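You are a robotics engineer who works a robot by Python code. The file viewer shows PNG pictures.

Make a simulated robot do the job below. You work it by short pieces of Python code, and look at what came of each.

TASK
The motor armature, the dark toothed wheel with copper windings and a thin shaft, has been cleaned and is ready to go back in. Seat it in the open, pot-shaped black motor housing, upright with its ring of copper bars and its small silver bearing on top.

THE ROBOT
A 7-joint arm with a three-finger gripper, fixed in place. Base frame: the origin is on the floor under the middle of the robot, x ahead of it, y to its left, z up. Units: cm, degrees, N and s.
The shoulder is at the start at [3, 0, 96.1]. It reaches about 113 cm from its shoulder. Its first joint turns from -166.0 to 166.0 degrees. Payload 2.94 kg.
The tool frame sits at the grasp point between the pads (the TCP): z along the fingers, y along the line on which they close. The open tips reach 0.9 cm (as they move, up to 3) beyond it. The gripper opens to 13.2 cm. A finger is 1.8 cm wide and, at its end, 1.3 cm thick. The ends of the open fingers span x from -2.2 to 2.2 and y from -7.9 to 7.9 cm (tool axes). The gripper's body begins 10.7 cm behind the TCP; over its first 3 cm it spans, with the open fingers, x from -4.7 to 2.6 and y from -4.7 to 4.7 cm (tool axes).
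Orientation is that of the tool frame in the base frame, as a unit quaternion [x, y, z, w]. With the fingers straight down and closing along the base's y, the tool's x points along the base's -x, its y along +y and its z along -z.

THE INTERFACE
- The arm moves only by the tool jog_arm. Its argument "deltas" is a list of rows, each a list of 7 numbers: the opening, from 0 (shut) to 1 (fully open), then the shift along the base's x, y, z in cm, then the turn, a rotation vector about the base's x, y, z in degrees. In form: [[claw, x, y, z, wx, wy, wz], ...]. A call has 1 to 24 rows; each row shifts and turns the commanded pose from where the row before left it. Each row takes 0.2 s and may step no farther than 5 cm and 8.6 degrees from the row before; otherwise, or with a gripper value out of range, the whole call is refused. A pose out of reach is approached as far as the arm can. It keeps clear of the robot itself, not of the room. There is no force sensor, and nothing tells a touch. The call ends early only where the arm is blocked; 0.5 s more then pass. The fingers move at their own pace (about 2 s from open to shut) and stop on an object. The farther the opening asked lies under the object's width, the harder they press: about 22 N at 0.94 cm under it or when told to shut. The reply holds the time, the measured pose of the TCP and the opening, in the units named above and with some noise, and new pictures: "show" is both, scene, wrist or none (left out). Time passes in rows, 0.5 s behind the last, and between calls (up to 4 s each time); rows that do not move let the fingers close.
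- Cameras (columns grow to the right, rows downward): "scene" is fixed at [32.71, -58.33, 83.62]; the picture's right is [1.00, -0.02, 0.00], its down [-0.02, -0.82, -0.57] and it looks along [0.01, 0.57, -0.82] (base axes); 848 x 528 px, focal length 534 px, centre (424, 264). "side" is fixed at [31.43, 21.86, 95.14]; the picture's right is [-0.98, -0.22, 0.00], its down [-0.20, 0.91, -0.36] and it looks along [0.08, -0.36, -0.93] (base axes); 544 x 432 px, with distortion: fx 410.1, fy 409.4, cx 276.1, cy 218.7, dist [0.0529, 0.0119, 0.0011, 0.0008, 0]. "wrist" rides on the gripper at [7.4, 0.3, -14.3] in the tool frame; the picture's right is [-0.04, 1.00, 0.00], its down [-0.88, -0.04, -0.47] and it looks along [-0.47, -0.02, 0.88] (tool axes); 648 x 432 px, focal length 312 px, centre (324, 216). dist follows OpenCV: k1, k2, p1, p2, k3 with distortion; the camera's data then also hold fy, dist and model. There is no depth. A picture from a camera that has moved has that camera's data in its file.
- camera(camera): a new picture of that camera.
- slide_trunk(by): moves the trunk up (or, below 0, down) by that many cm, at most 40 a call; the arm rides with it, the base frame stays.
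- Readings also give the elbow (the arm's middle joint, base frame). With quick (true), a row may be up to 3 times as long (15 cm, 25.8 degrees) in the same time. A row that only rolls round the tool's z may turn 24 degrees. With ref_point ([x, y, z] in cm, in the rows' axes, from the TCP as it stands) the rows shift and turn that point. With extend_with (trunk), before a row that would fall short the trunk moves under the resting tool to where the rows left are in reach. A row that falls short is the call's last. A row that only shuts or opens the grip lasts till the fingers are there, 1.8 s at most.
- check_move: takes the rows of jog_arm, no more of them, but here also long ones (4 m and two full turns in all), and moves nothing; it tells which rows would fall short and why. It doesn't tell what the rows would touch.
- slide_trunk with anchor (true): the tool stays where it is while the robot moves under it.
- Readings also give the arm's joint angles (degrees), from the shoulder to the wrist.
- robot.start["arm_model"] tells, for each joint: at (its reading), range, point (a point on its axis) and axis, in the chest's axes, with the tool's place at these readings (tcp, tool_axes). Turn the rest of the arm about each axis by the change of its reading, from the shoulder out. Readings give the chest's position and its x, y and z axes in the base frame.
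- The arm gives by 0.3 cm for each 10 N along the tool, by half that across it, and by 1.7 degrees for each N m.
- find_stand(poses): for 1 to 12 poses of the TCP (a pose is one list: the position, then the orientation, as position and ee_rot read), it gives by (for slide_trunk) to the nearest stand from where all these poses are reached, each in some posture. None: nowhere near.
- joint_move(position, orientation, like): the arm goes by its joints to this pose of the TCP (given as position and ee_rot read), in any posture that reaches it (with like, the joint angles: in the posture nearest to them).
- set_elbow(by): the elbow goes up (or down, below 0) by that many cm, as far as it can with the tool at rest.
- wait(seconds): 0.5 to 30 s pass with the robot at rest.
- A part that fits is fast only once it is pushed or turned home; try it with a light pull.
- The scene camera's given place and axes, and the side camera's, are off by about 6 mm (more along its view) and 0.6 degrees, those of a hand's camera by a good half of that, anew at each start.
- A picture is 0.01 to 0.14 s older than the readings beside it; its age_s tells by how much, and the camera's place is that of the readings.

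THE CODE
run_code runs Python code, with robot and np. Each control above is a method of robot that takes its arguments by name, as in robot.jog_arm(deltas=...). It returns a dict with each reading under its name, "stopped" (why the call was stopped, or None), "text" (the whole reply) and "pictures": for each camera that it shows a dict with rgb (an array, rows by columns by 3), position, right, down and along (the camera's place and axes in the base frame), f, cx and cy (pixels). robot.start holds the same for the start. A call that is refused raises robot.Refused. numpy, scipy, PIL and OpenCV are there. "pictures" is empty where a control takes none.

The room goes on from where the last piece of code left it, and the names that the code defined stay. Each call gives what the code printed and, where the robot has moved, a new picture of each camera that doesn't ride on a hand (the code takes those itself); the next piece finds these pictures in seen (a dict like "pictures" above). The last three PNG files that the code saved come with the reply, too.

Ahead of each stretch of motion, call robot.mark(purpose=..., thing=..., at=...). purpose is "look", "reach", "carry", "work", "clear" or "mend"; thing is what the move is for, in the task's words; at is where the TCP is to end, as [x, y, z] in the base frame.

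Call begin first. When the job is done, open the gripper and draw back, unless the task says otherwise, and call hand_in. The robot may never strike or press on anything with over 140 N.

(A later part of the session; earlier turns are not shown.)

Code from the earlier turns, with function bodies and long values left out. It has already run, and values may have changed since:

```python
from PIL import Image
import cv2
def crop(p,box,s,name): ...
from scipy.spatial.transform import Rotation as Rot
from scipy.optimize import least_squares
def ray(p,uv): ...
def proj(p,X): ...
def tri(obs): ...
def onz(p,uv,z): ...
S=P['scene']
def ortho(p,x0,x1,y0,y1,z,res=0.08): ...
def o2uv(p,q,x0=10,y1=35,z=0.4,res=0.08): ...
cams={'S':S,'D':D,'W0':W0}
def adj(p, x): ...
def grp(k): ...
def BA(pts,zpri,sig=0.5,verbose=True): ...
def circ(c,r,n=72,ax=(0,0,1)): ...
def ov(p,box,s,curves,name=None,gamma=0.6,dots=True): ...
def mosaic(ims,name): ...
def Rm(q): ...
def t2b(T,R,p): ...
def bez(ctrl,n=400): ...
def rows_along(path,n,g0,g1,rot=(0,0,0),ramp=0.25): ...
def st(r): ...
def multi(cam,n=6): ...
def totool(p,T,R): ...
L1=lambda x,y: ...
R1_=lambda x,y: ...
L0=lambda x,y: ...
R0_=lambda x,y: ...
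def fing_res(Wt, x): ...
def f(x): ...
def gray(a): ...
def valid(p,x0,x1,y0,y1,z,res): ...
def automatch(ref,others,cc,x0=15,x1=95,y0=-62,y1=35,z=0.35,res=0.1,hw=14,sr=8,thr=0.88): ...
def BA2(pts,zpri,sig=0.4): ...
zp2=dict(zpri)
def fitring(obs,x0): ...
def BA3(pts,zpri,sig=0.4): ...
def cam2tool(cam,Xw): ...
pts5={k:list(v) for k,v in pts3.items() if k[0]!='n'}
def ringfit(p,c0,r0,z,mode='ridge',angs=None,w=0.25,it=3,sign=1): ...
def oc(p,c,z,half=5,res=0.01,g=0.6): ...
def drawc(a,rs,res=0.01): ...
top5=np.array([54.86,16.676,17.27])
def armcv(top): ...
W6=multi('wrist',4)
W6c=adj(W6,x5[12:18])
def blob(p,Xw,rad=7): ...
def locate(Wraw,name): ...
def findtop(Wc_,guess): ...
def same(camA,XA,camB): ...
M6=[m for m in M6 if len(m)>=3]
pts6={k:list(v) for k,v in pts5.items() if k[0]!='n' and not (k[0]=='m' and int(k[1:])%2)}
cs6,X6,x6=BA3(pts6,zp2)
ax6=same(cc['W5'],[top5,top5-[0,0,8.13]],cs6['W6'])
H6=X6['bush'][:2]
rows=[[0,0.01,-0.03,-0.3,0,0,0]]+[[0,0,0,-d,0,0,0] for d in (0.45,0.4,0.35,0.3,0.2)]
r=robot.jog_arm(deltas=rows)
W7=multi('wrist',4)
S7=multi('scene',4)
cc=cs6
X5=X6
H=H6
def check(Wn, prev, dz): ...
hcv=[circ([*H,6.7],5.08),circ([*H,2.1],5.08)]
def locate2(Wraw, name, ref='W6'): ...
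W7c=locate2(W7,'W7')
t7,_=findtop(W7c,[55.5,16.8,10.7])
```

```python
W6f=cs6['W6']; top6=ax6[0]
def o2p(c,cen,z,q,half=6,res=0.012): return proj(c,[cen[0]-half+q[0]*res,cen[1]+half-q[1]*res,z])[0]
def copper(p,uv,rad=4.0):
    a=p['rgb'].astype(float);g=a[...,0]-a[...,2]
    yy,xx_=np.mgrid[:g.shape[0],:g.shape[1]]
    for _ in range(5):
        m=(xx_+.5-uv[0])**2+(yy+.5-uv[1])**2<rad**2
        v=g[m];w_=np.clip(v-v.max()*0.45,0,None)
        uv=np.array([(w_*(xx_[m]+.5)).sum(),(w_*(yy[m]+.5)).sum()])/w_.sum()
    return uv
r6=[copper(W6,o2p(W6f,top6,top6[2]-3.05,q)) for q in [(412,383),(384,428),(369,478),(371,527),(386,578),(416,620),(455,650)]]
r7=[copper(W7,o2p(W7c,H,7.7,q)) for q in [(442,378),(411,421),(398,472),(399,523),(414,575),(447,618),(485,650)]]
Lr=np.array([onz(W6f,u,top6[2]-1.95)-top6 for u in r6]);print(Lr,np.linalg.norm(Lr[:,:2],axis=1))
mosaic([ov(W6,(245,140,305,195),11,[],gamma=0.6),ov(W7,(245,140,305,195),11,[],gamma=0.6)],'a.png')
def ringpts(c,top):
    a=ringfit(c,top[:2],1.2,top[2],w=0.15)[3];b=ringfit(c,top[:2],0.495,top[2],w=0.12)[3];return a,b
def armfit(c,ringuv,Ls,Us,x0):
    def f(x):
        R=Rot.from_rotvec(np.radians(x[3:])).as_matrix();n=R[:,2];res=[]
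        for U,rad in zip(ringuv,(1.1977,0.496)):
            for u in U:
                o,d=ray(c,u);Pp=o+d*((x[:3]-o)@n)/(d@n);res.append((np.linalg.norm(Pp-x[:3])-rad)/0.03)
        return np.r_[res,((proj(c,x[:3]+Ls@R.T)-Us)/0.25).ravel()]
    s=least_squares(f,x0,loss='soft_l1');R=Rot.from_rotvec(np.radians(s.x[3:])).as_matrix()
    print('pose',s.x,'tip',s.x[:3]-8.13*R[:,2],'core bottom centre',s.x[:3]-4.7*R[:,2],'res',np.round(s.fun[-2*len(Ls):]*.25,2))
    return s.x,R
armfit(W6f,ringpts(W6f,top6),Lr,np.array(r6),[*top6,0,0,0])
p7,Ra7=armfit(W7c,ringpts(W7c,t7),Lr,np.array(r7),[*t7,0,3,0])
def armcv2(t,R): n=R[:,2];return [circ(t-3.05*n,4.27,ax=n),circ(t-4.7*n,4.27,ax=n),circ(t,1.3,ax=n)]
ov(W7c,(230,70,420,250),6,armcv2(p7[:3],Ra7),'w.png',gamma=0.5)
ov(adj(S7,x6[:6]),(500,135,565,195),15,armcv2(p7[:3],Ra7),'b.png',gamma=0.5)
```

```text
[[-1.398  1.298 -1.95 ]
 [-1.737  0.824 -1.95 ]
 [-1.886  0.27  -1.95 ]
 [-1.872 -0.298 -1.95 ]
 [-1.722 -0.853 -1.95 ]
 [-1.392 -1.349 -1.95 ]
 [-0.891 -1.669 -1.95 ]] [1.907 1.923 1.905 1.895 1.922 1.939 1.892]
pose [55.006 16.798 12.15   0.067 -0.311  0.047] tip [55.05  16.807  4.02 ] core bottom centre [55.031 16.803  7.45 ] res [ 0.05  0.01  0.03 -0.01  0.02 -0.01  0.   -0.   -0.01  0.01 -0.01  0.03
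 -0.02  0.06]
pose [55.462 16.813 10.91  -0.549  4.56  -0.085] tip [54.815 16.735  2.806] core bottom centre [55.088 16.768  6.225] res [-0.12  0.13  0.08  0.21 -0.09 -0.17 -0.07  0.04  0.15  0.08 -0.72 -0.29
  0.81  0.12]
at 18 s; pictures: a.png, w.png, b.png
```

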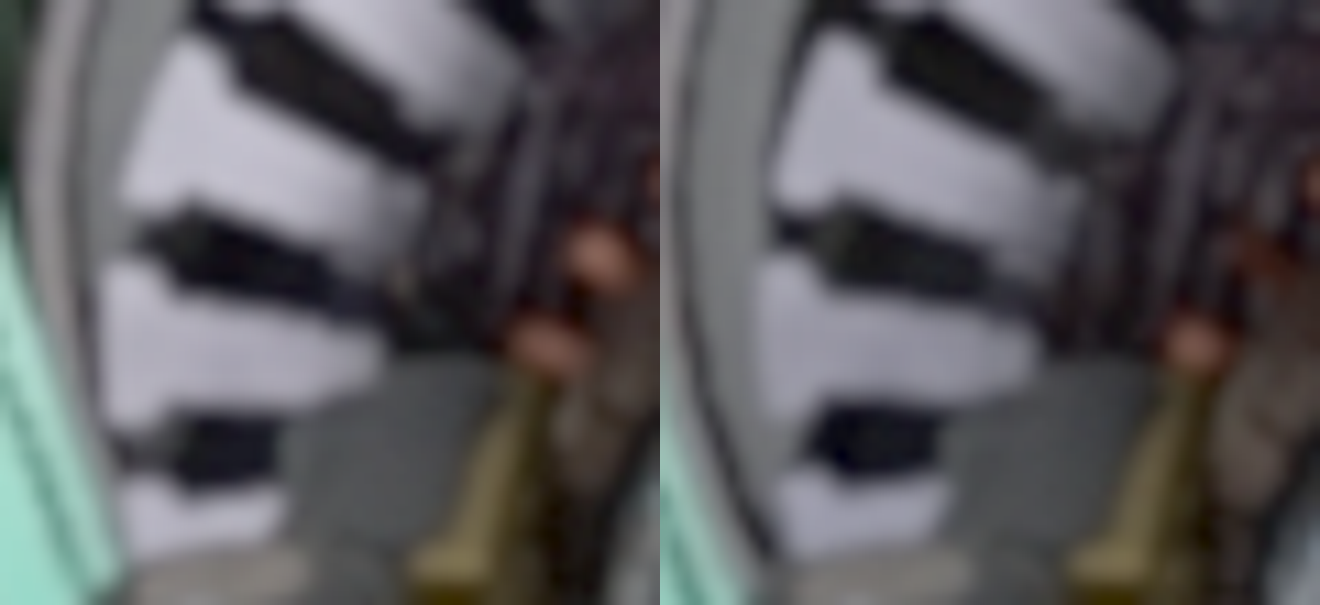

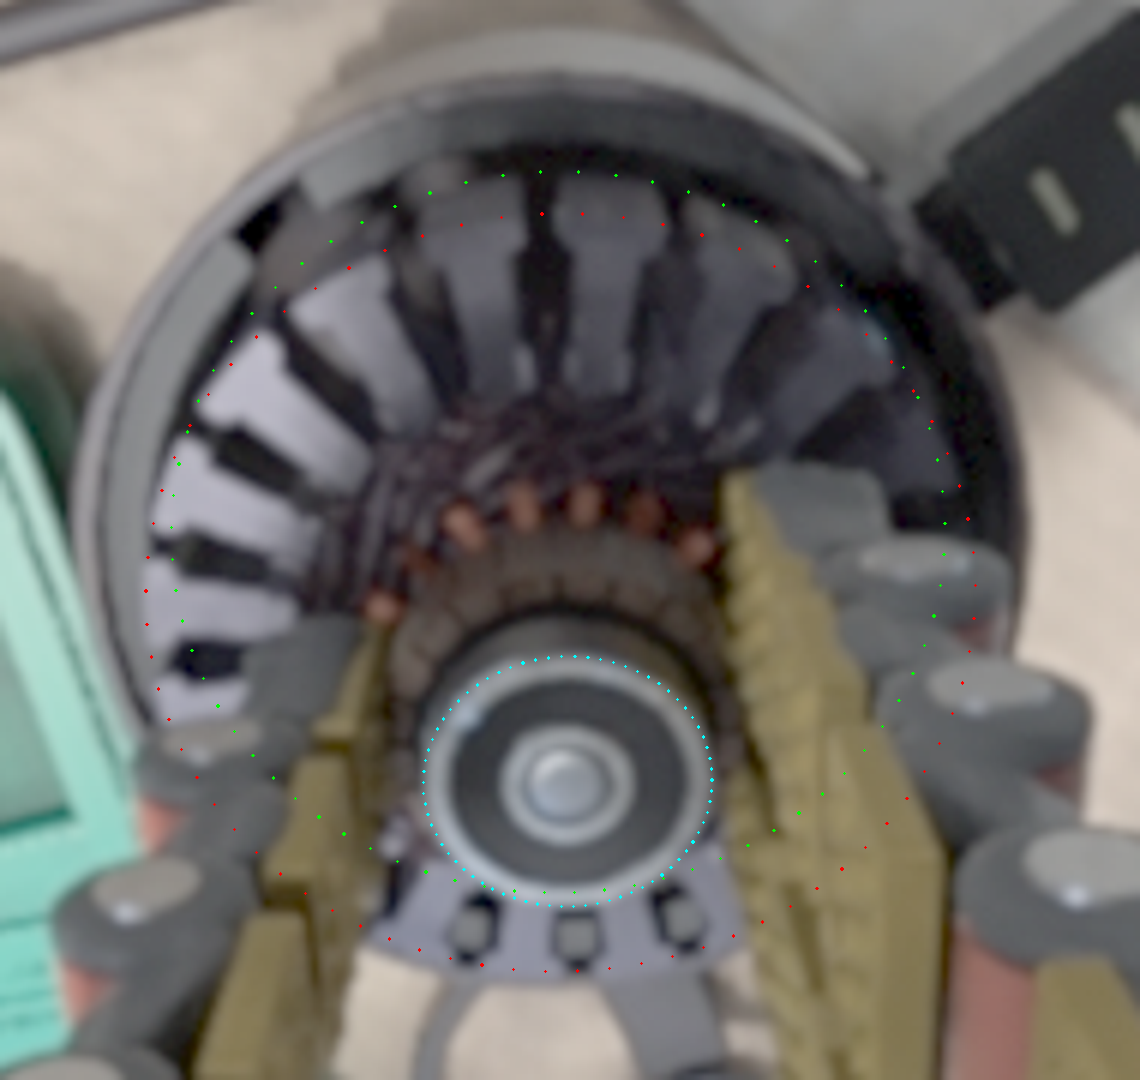

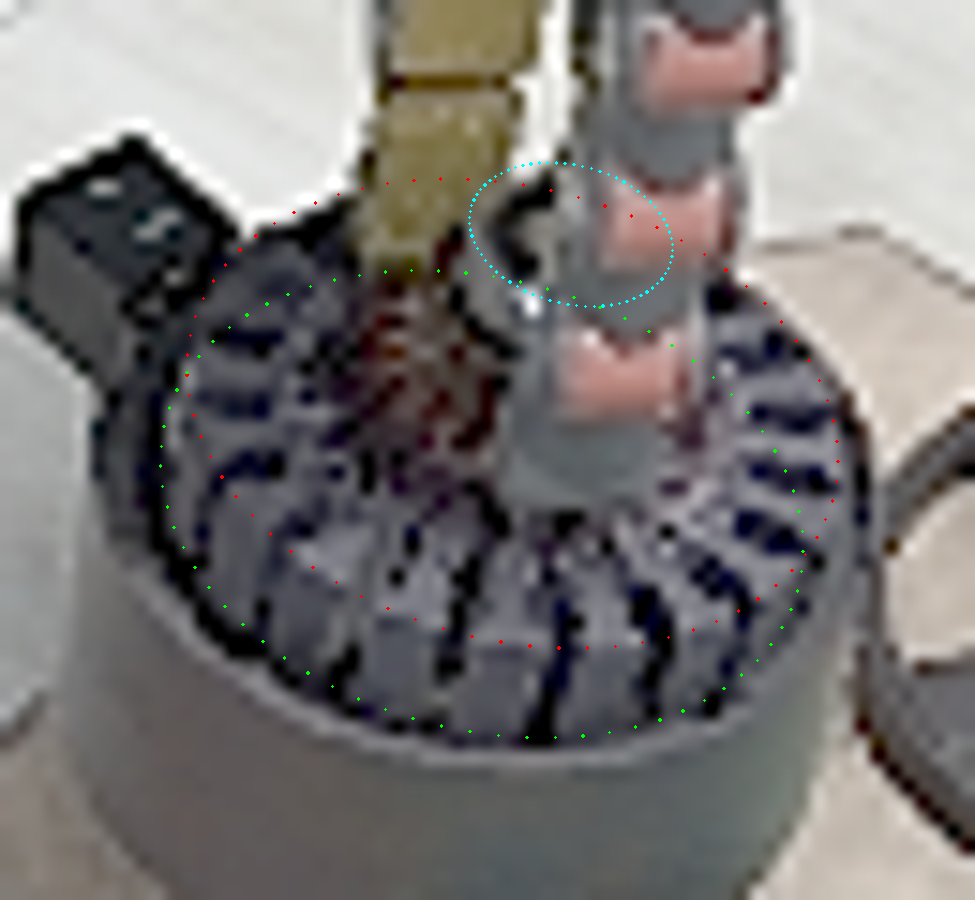

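```python
zz=6.25
ims=[]
for c in (cs6['W0'],cs6['W5'],W6f,W7c):
    ims.append(Image.fromarray(drawc(oc(c,H,zz,half=5.4,res=0.016,g=0.45),[4.4],0.016)))
mosaic(ims[:2],'a.png');mosaic(ims[2:],'b.png')
Image.fromarray(drawc(oc(cs6['W0'],H,2.68,half=1.5,res=0.004,g=1),[0.4,0.85],0.004)).save('w.png')
```

```text
at 18 s; pictures: a.png, b.png, w.png
```

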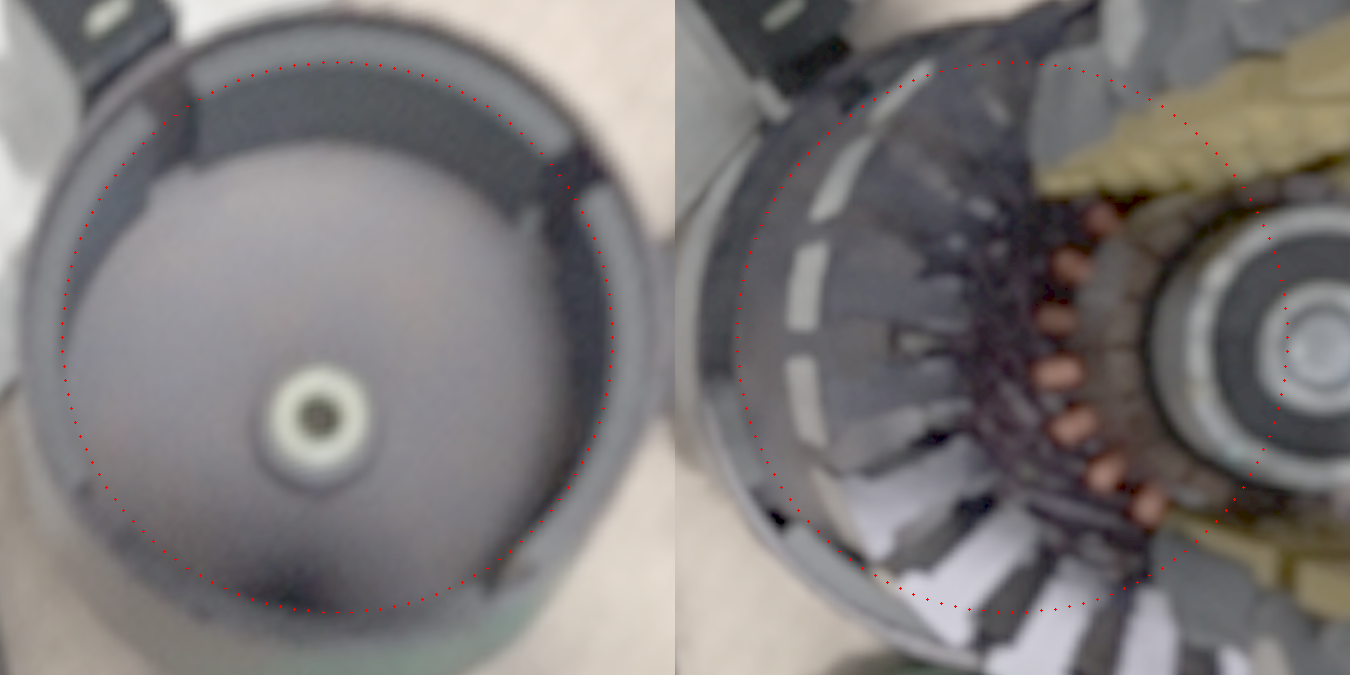

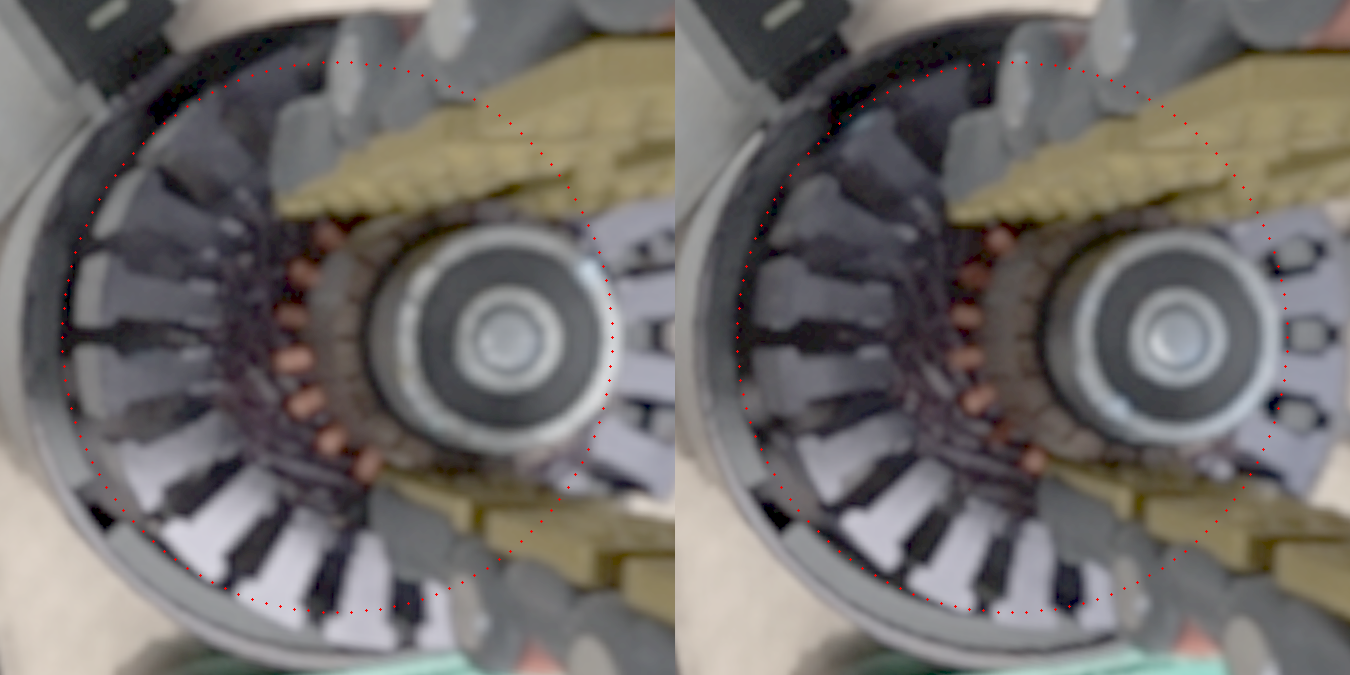

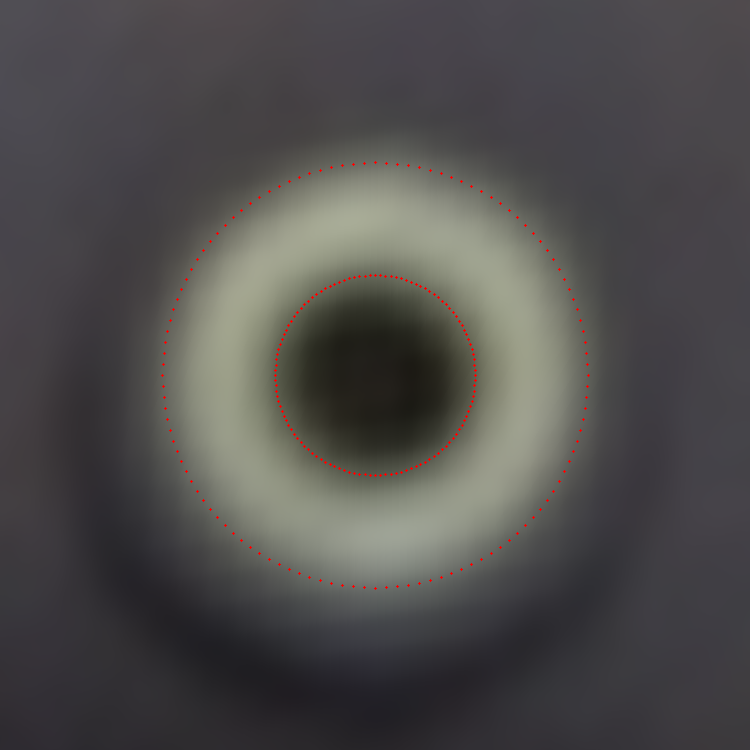

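```python
robot.mark(purpose='mend',thing='motor armature',at=[55.0,16.6,12.1])
rows=[[0,0.15,0,0.4,0,0,0],[0,0.13,0,0.4,0,0,0],[0,-0.15,-0.02,0.05,0,-1.5,0],[0,-0.15,-0.02,0.02,0,-1.5,0],[0,-0.145,0,0,0,-1.4,0]]
r=robot.jog_arm(deltas=rows); st(r)
W8=multi('wrist',4);S8=multi('scene',4)
W8c=locate2(W8,'W8')
print(W8c['position']-W6f['position'],W8c['along'])
def measure(c,prevc,prevp,prevR):
    Ra=np.c_[prevc['right'],prevc['down'],prevc['along']];Rb=np.c_[c['right'],c['down'],c['along']]
    t=same(prevc,prevp[:3],c)[0];R=Rb@Ra.T@prevR
    print('if rigid',t,np.degrees(Rot.from_matrix(R).as_rotvec()))
    Us=np.array([copper(c,u) for u in proj(c,t+Lr@R.T)])
    t2,_=findtop(c,t)
    return armfit(c,ringpts(c,t2),Lr,Us,[*t,*np.degrees(Rot.from_matrix(R).as_rotvec())])
p8,Ra8=measure(W8c,W7c,p7,Ra7)
ov(W8c,(230,70,420,250),6,armcv2(p8[:3],Ra8),'w.png',gamma=0.5)
ov(adj(S8,x6[:6]),(500,135,565,195),15,armcv2(p8[:3],Ra8),'b.png',gamma=0.5)
```

```text
{'stopped': None, 'clock': 19.8, 'position': [54.85, 16.57, 12.05], 'ee_rot': [0.001, 0.999, 0.0, 0.038], 'grip_width': 3.33, 'joint angles': [-18.3, 101.5, 11.4, 56.8, -13.3, 6.0, 31.6], 'chest position': [0.5, 0.24, 96.01]}
wrist pos sd [0. 0. 0.] [0. 0. 0.]
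scene pos sd [0. 0. 0.] [0. 0. 0.]
22 [ 0.129 -0.072 -0.026 -0.054  0.036  0.002] med 0.12020542894063624 pins moved [[-0.009 -0.001 -0.   ]
 [-0.     0.001 -0.   ]]
[-1.26  -0.151 -1.754] [ 0.541 -0.018 -0.841]
if rigid [54.963 16.62  11.046] [-0.654  0.33  -0.198]
pose [54.976 16.622 11.027 -1.044  0.269 -0.565] tip [54.937 16.474  2.899] core bottom centre [54.954 16.536  6.328] res [-0.09  0.02  0.16  0.14 -0.03 -0.05 -0.14 -0.17  0.35  0.26 -0.65 -0.23
  0.78  0.22]
at 20 s; pictures: scene, side, w.png, b.png
```

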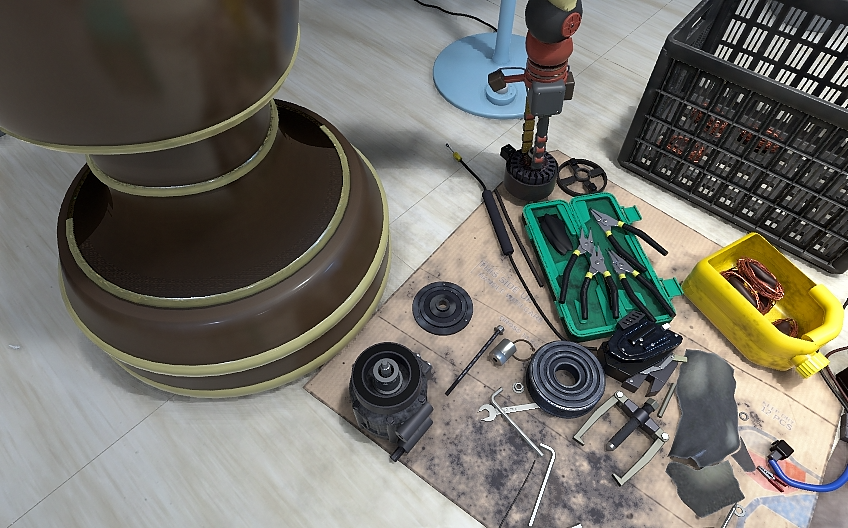

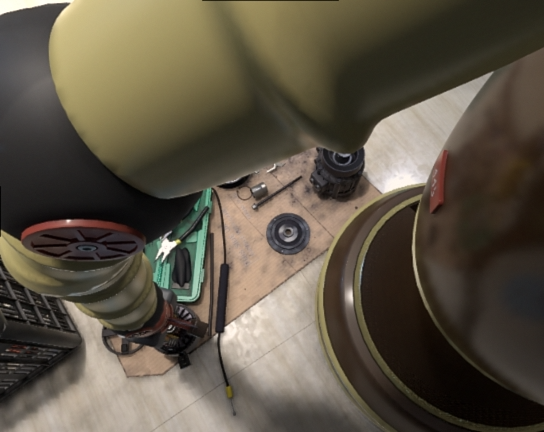

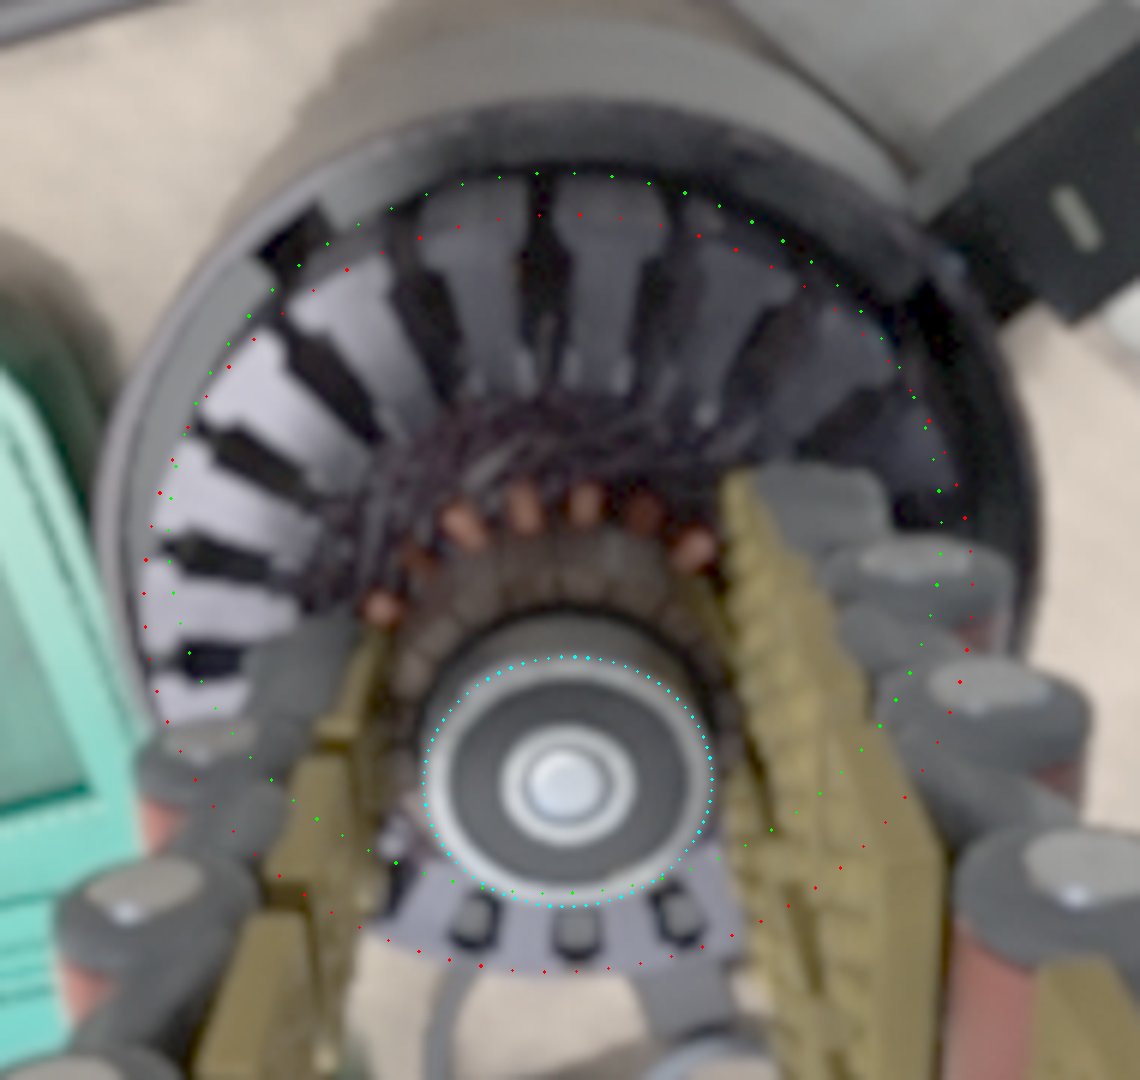

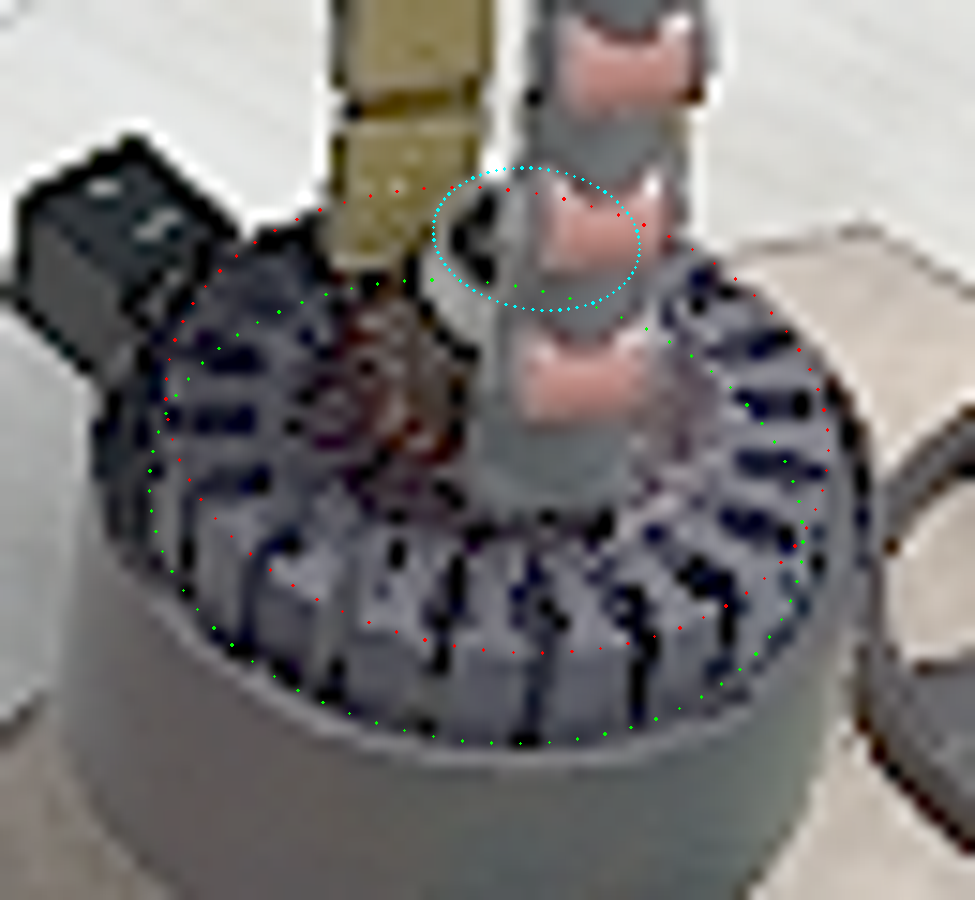

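```python
def planeimg(c,t,R,cen,half,res=0.025):
    g=np.arange(-half,half+1e-6,res);Xg,Yg=np.meshgrid(g,g)
    L=np.c_[cen[0]+Xg.ravel(),cen[1]+Yg.ravel(),np.full(Xg.size,cen[2])]
    uv=proj(c,t+L@R.T)-.5
    return cv2.remap(np.sqrt(gray(c['rgb'])),uv[:,0].reshape(Xg.shape).astype(np.float32),uv[:,1].reshape(Xg.shape).astype(np.float32),cv2.INTER_CUBIC)
n6=ax6[0]-ax6[1];n6/=np.linalg.norm(n6)
R6a=Rot.from_rotvec(np.cross([0,0,1],n6)).as_matrix()
def teeth(c,t,R,verbose=False):
    Ls=[];Us=[]
    for a in (171,189,207,225,234,243,252,261,270,-18,0,18):
        cen=np.array([3.55*np.cos(np.radians(a)),3.55*np.sin(np.radians(a)),-3.05])
        tp=planeimg(W6f,top6,R6a,cen,0.55);im=planeimg(c,t,R,cen,0.8)
        m=cv2.matchTemplate(im,tp,cv2.TM_CCOEFF_NORMED);j,k=np.unravel_index(m.argmax(),m.shape)
        if m.max()<0.85 or min(j,k)<1 or max(j,k)>=m.shape[0]-1: continue
        dx=(m[j,k-1]-m[j,k+1])/2/(m[j,k-1]+m[j,k+1]-2*m[j,k]);dy=(m[j-1,k]-m[j+1,k])/2/(m[j-1,k]+m[j+1,k]-2*m[j,k])
        d=np.array([(k+dx-10)*.025,(j+dy-10)*.025,0])
        if verbose: print(a,round(m.max(),2),d[:2])
        Ls.append(cen);Us.append(proj(c,t+R@(cen+d))[0])
    return np.array(Ls),np.array(Us)
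def measure2(c,p,R,verbose=False):
    t=p[:3]
    Ls,Us=teeth(c,t,R,verbose)
    Ur=np.array([copper(c,u) for u in proj(c,t+Lr[:5]@R.T)])
    t2,_=findtop(c,t)
    return armfit(c,ringpts(c,t2),np.r_[Ls,Lr[:5]],np.r_[Us,Ur],[*t,*np.degrees(Rot.from_matrix(R).as_rotvec())])
p7,Ra7=measure2(W7c,p7,Ra7)
p8,Ra8=measure2(W8c,p8,Ra8,True)
for nm,c in (('W6',W6f),('W7',W7c),('W8',W8c)):
    print(nm,'rim',ringfit(c,H,5.08,6.68,'edge',np.r_[np.arange(92,115,1.5),np.arange(160,188,1.5),np.arange(258,285,1.5)],w=0.15,sign=1)[:3],
      'bore',ringfit(c,H,4.4,6.25,'edge',np.r_[np.arange(150,212,1.5),np.arange(228,245,1.5)],w=0.1,sign=1)[:3])
print('W0 bore',ringfit(cs6['W0'],H,4.4,6.25,'edge',np.r_[np.arange(50,115,1.5),np.arange(-50,25,1.5),np.arange(135,170,1.5)],w=0.2,sign=1)[:3],H)
```

```text
pose [55.492 16.812 10.843 -0.296  3.704  0.233] tip [54.966 16.769  2.73 ] core bottom centre [55.188 16.787  6.153] res [ 0.01 -0.02 -0.05 -0.74 -0.05 -0.65 -0.28 -0.18  0.07 -0.05 -0.41 -0.23
  0.28  0.08  0.31  0.13  0.04  0.06 -0.22  0.5  -0.01  0.62 -0.14  0.27
 -0.05  0.52  0.25  0.58]
171 0.95 [ 0.034 -0.016]
189 0.93 [ 0.028 -0.025]
207 0.97 [0.079 0.019]
225 0.98 [0.041 0.007]
234 0.98 [0.078 0.038]
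243 0.99 [0.05  0.009]
252 0.99 [0.068 0.049]
261 0.99 [0.064 0.051]
270 0.98 [0.064 0.055]
pose [54.992 16.621 10.996 -0.242 -0.244  0.395] tip [55.026 16.587  2.866] core bottom centre [55.012 16.601  6.296] res [-0.04 -0.27  0.2   0.07 -0.44 -0.57  0.14  0.23 -0.3  -0.31  0.41  0.15
 -0.14 -0.08 -0.01 -0.01  0.06 -0.01 -0.07  0.03  0.09  0.24 -0.12  0.15
 -0.18  0.13  0.4   0.66]
W6 rim (array([54.995, 16.782]), np.float64(5.069332774802668), np.float64(0.03463275763466933)) bore (array([55.072, 16.749]), np.float64(4.514971597492595), np.float64(0.023605438480937442))
W7 rim (array([54.975, 16.799]), np.float64(5.063948690566221), np.float64(0.01685342080734166)) bore (array([55.002, 16.739]), np.float64(4.44133893715656), np.float64(0.020464964428091693))
W8 rim (array([54.988, 16.79 ]), np.float64(5.063610558753879), np.float64(0.02029953393691833)) bore (array([55.093, 16.726]), np.float64(4.53331994438111), np.float64(0.026130257782548627))
W0 bore (array([55.046, 16.713]), np.float64(4.454165163697143), np.float64(0.013495836456421372)) [55.064 16.737]
at 20 s; pictures: none, as the robot has not moved
```

```python
rows=[[0,0.035,0.14,0,0,0,0],[0,0,0,-0.1,0,0,0],[0,0,0,-0.15,0,0,0],[0,0,0,-0.15,0,0,0]]
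r=robot.jog_arm(deltas=rows); st(r)
def look(prevc,prevp,prevR,name):
    Wn=multi('wrist',4);c=locate2(Wn,name)
    print('cam moved',c['position']-prevc['position'])
    Ra=np.c_[prevc['right'],prevc['down'],prevc['along']];Rb=np.c_[c['right'],c['down'],c['along']]
    t=same(prevc,prevp[:3],c)[0];R=Rb@Ra.T@prevR
    print('if rigid',t,np.degrees(Rot.from_matrix(R).as_rotvec()),'tip',t-8.13*R[:,2])
    p,R2=measure2(c,np.r_[t,0,0,0],R)
    ov(c,(210,50,440,260),4,armcv2(p[:3],R2),'w.png',gamma=0.5)
    return c,p,R2
W9c,p9,Ra9=look(W8c,p8,Ra8,'W9')
```

```text
{'stopped': None, 'clock': 21.1, 'position': [54.89, 16.66, 11.54], 'ee_rot': [0.001, 0.999, 0.0, 0.038], 'grip_width': 3.33, 'joint angles': [-18.5, 102.4, 11.0, 56.0, -12.9, 6.3, 31.4], 'chest position': [0.5, 0.25, 96.01]}
wrist pos sd [0. 0. 0.] [0. 0. 0.]
22 [ 0.02  -0.131  0.084 -0.118 -0.031  0.016] med 0.11994945180630623 pins moved [[-0.028  0.021 -0.   ]
 [-0.011  0.025  0.   ]]
cam moved [-0.065  0.251 -0.455]
if rigid [54.95  16.851 10.555] [-0.337 -0.335  0.414] tip [54.998 16.803  2.426]
pose [54.944 16.851 10.562 -0.54  -0.632  0.152] tip [55.034 16.774  2.432] core bottom centre [54.996 16.806  5.862] res [ 0.14  0.11  0.25  0.09 -0.44 -0.67  0.03  0.05 -0.04 -0.03  0.04 -0.06
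 -0.02 -0.02 -0.07  0.03 -0.17  0.05  0.61 -0.36 -0.15  0.06 -0.02  0.35
 -0.06  0.01 -0.09  0.18  0.16  0.44]
at 21 s; pictures: scene, side, w.png
```

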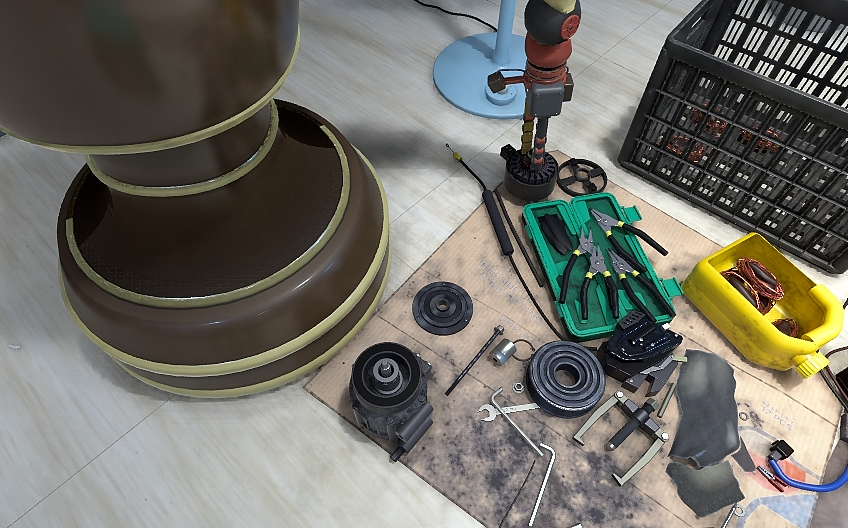

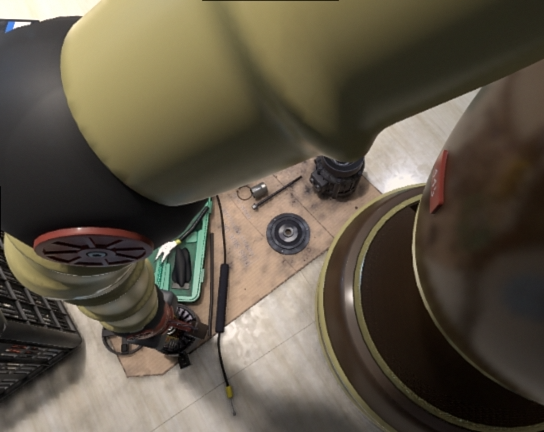

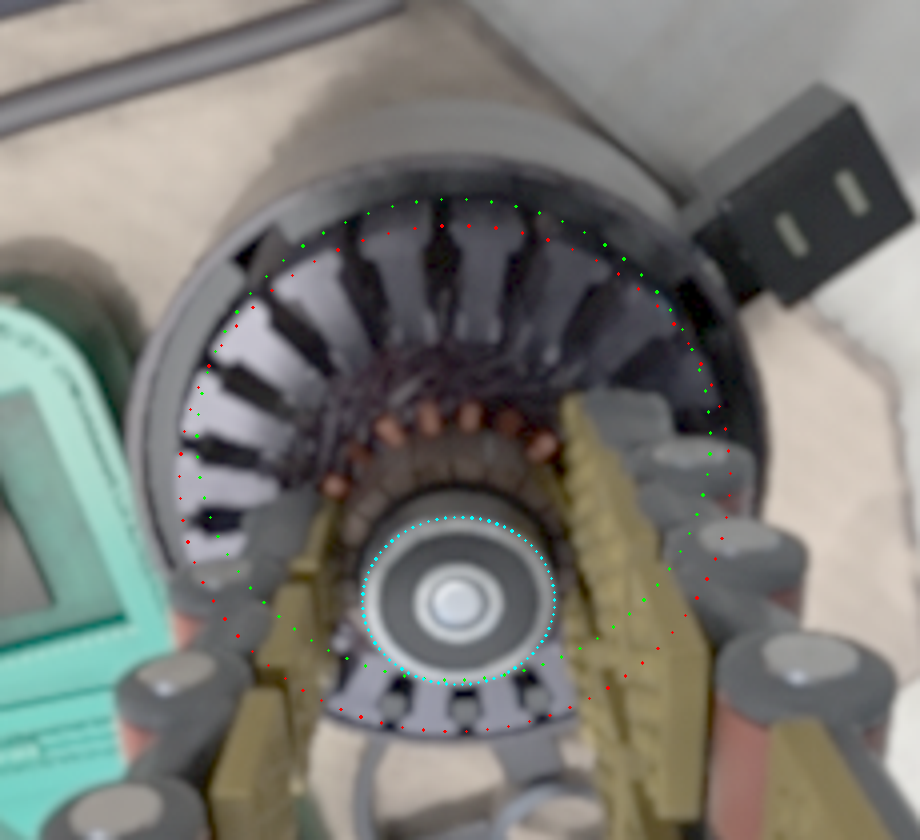

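```python
robot.mark(purpose='carry',thing='motor armature',at=[54.97,16.6,9.7])
rows=[[0,0.04,-0.04,-0.2,0,0,0],[0,0.04,-0.03,-0.35,0,0,0],[0,0,0,-0.4,0,0,0],[0,0,0,-0.4,0,0,0],[0,0,0,-0.25,0,0,0]]
r=robot.jog_arm(deltas=rows); st(r)
W10c,p10,Ra10=look(W9c,p9,Ra9,'W10')
S10=multi('scene',3)
ov(adj(S10,x6[:6]),(495,130,575,210),11,armcv2(p10[:3],Ra10)[:1],'a.png',gamma=0.55)
```

```text
{'stopped': None, 'clock': 22.4, 'position': [54.96, 16.63, 10.01], 'ee_rot': [0.001, 0.999, 0.0, 0.038], 'grip_width': 3.33, 'joint angles': [-18.4, 105.8, 9.5, 52.9, -10.8, 7.6, 29.2], 'chest position': [0.5, 0.25, 96.01]}
wrist pos sd [0. 0. 0.] [0. 0. 0.]
18 [ 0.138 -0.035  0.115 -0.082 -0.076  0.002] med 0.15739498724656187 pins moved [[ 0.006  0.003 -0.   ]
 [ 0.021  0.01  -0.   ]]
cam moved [ 0.192 -0.107 -1.574]
if rigid [55.108 16.753  8.971] [-0.504 -0.521  0.152] tip [55.182 16.682  0.842]
pose [55.123 16.755  8.976 -0.241  0.38   0.473] tip [55.07  16.72   0.847] core bottom centre [55.092 16.735  4.277] res [-0.13  0.19  0.25  0.03 -0.18 -0.19 -0.07 -0.04 -0.07 -0.09 -0.01 -0.08
 -0.03 -0.01  0.38 -0.    0.01 -0.03  0.01 -0.06  0.04 -0.04 -0.12  0.17
 -0.13  0.15  0.16  0.46]
scene pos sd [0. 0. 0.] [0. 0. 0.]
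at 22 s; pictures: scene, side, w.png, a.png
```

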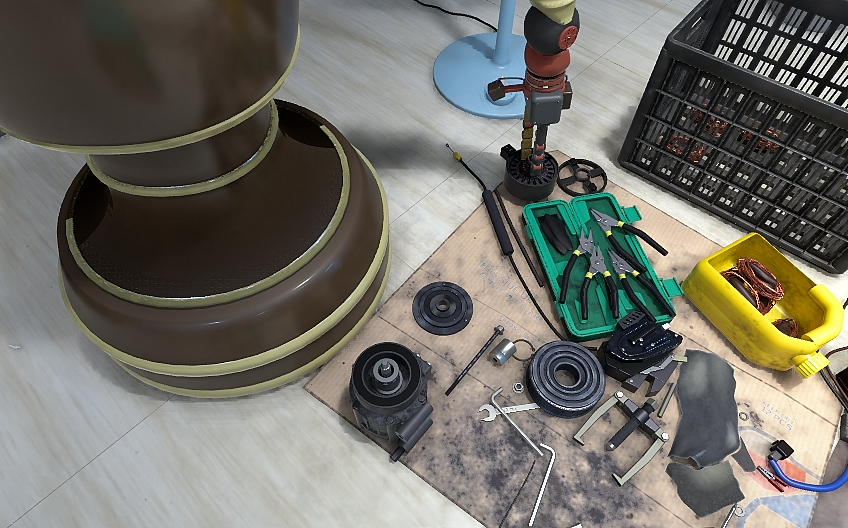

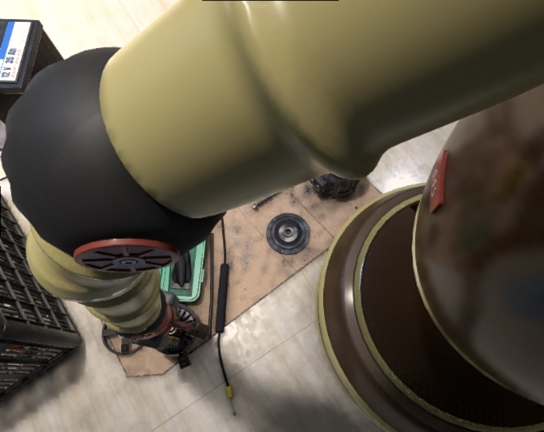

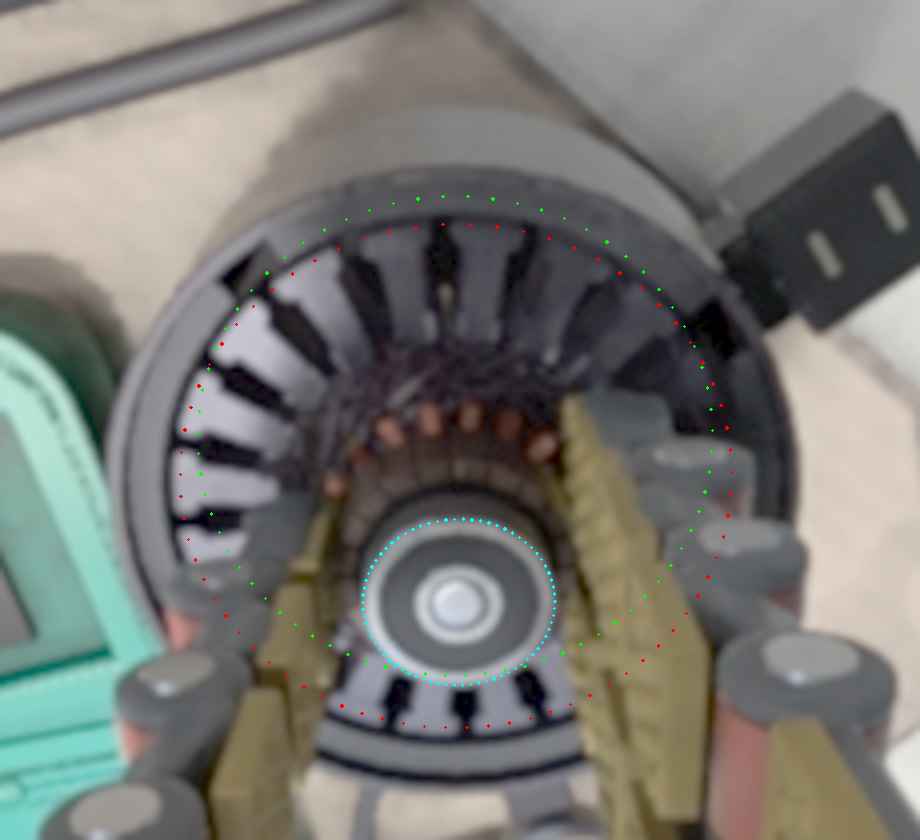

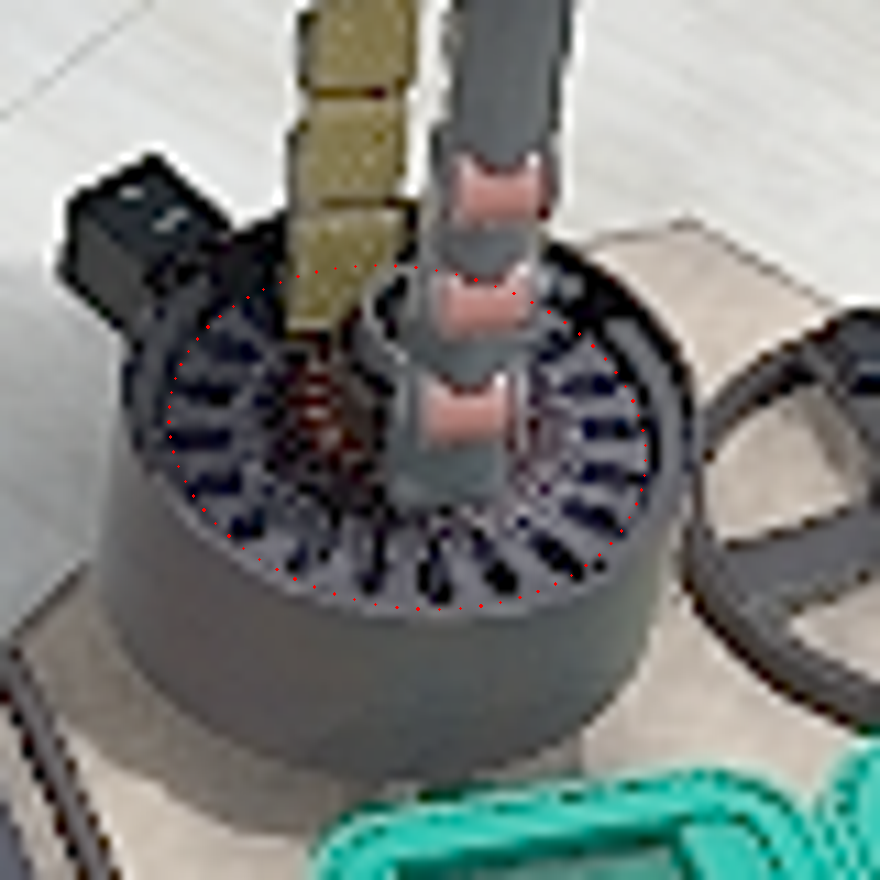

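```python
robot.mark(purpose='work',thing='motor armature',at=[54.9,16.63,9.5])
rows=[[0,-0.04,0,-0.25,0,0,0],[0,-0.04,0,-0.25,0,0,0],[0,-0.06,0,-0.2,0,0,0],[0,-0.06,0,-0.15,0,0,0]]
r=robot.jog_arm(deltas=rows); st(r)
W11c,p11,Ra11=look(W10c,p10,Ra10,'W11')
```

```text
{'stopped': None, 'clock': 23.3, 'position': [55.05, 16.68, 9.83], 'ee_rot': [0.001, 0.999, 0.0, 0.038], 'grip_width': 3.33, 'joint angles': [-18.4, 106.5, 9.2, 52.2, -10.3, 7.9, 28.6], 'chest position': [0.41, 0.23, 96.04]}
wrist pos sd [0. 0. 0.] [0. 0. 0.]
18 [ 0.117 -0.073  0.03   0.022  0.006 -0.084] med 0.17800678991672214 pins moved [[ 0.018  0.016 -0.   ]
 [ 0.024  0.016  0.   ]]
cam moved [-0.058 -0.007 -0.249]
if rigid [55.061 16.732  8.726] [-0.293  0.396  0.461] tip [55.005 16.691  0.596]
pose [55.064 16.73   8.718 -0.42   0.34   0.355] tip [55.016 16.67   0.589] core bottom centre [55.037 16.695  4.019] res [-0.2   0.44  0.23  0.11 -0.4  -0.52 -0.07  0.02 -0.03 -0.1   0.08 -0.12
  0.22  0.03  0.08  0.02 -0.1  -0.04  0.01 -0.02  0.46 -0.33 -0.14  0.05
 -0.19  0.17  0.09  0.45]
at 23 s; pictures: scene, side, w.png
```

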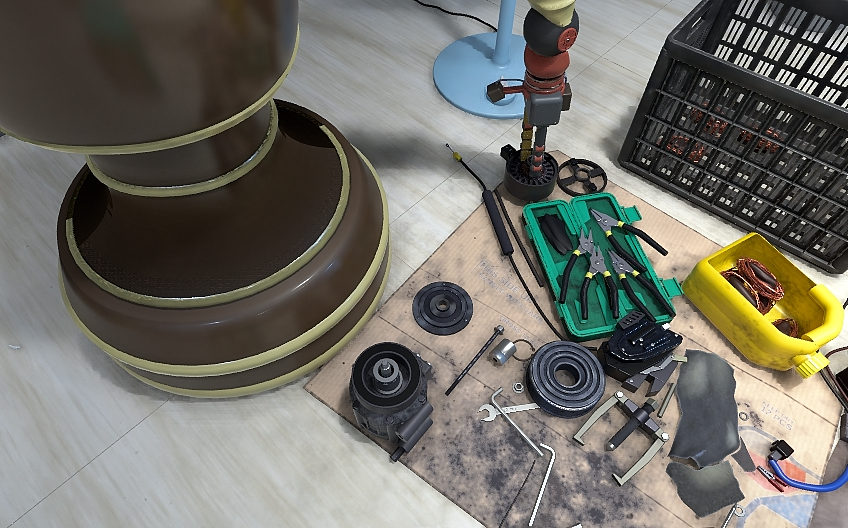

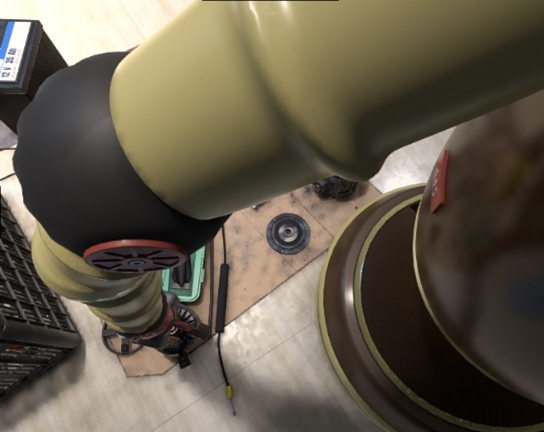

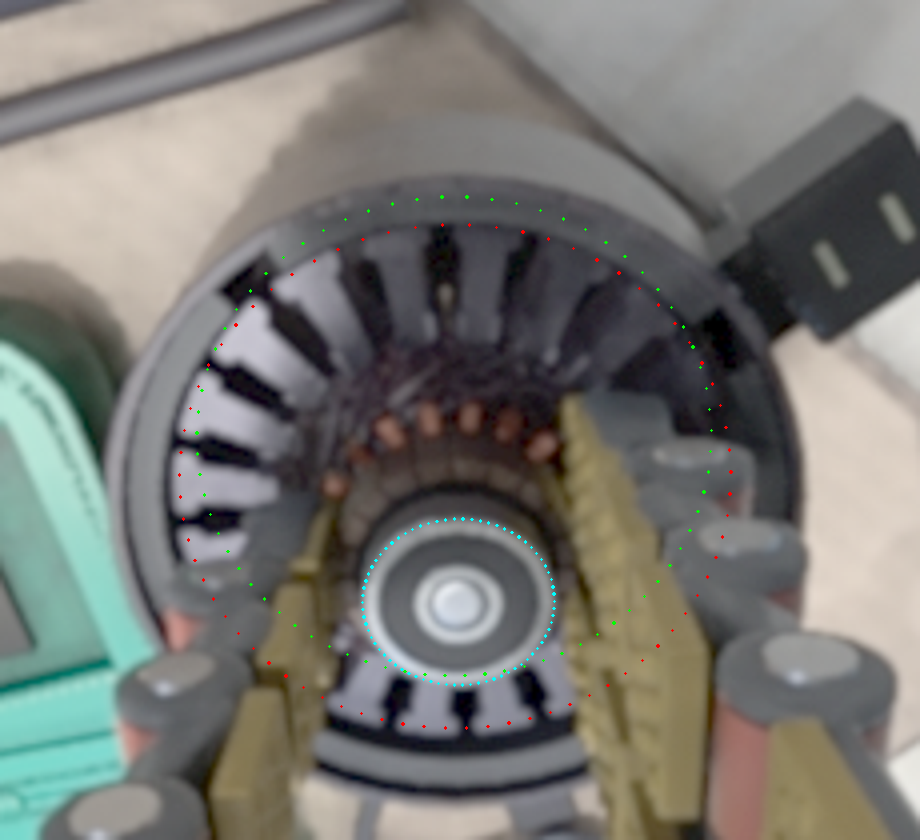

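```python
robot.mark(purpose='clear',thing='motor armature',at=[54.0,16.65,25.3])
rows=[[0,0.08,0,0.3,0,0,0],[0,0.05,0,0.18,0,0,0],[0.4,0,0,0,0,0,0]]
rows+=[[0.42,0,0,0.6,0,0,0],[0.5,0,0,1.4,0,0,0],[0.62,-0.05,0,2.2,0,0.4,0],[0.76,-0.15,0,2.8,0,0.8,0],[0.9,-0.25,0,3.0,0,1.0,0],[1,-0.25,0,2.7,0,1.0,0],[1,-0.2,0,1.9,0,0.8,0],[1,-0.1,0,0.8,0,0.4,0]]
r=robot.jog_arm(deltas=rows); st(r)
W12=multi('wrist',4);S12=multi('scene',4);D12=multi('side',4)
W12c=locate2(W12,'W12')
t12,_=findtop(W12c,[55.06,16.73,8.72]);print('top',t12)
ov(W12c,(240,40,420,200),6,[],'w.png',gamma=0.6)
ov(S12,(490,125,615,215),9,[],'a.png',gamma=0.6)
d=np.abs(gray(S12['rgb'])-gray(S['rgb']));Image.fromarray(np.clip(d*3,0,255).astype(np.uint8)).save('b.png')
```

```text
{'stopped': None, 'clock': 26.5, 'position': [54.02, 16.72, 25.14], 'ee_rot': [0.001, 1.0, 0.001, 0.0], 'grip_width': 13.17, 'joint angles': [-18.0, 81.8, 14.1, 76.7, 0.8, 6.9, 17.2], 'chest position': [0.54, 0.24, 96.04]}
wrist pos sd [0. 0. 0.] [0. 0. 0.]
scene pos sd [0. 0. 0.] [0. 0. 0.]
side pos sd [0. 0. 0.] [0. 0. 0.]
16 [ 0.025  0.057 -0.049 -0.007  0.052  0.087] med 0.1022650045429714 pins moved [[ 0.001 -0.042  0.   ]
 [-0.461  0.917 -0.   ]]
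top [55.111 16.616  8.542]
at 27 s; pictures: scene, side, w.png, a.png, b.png
```

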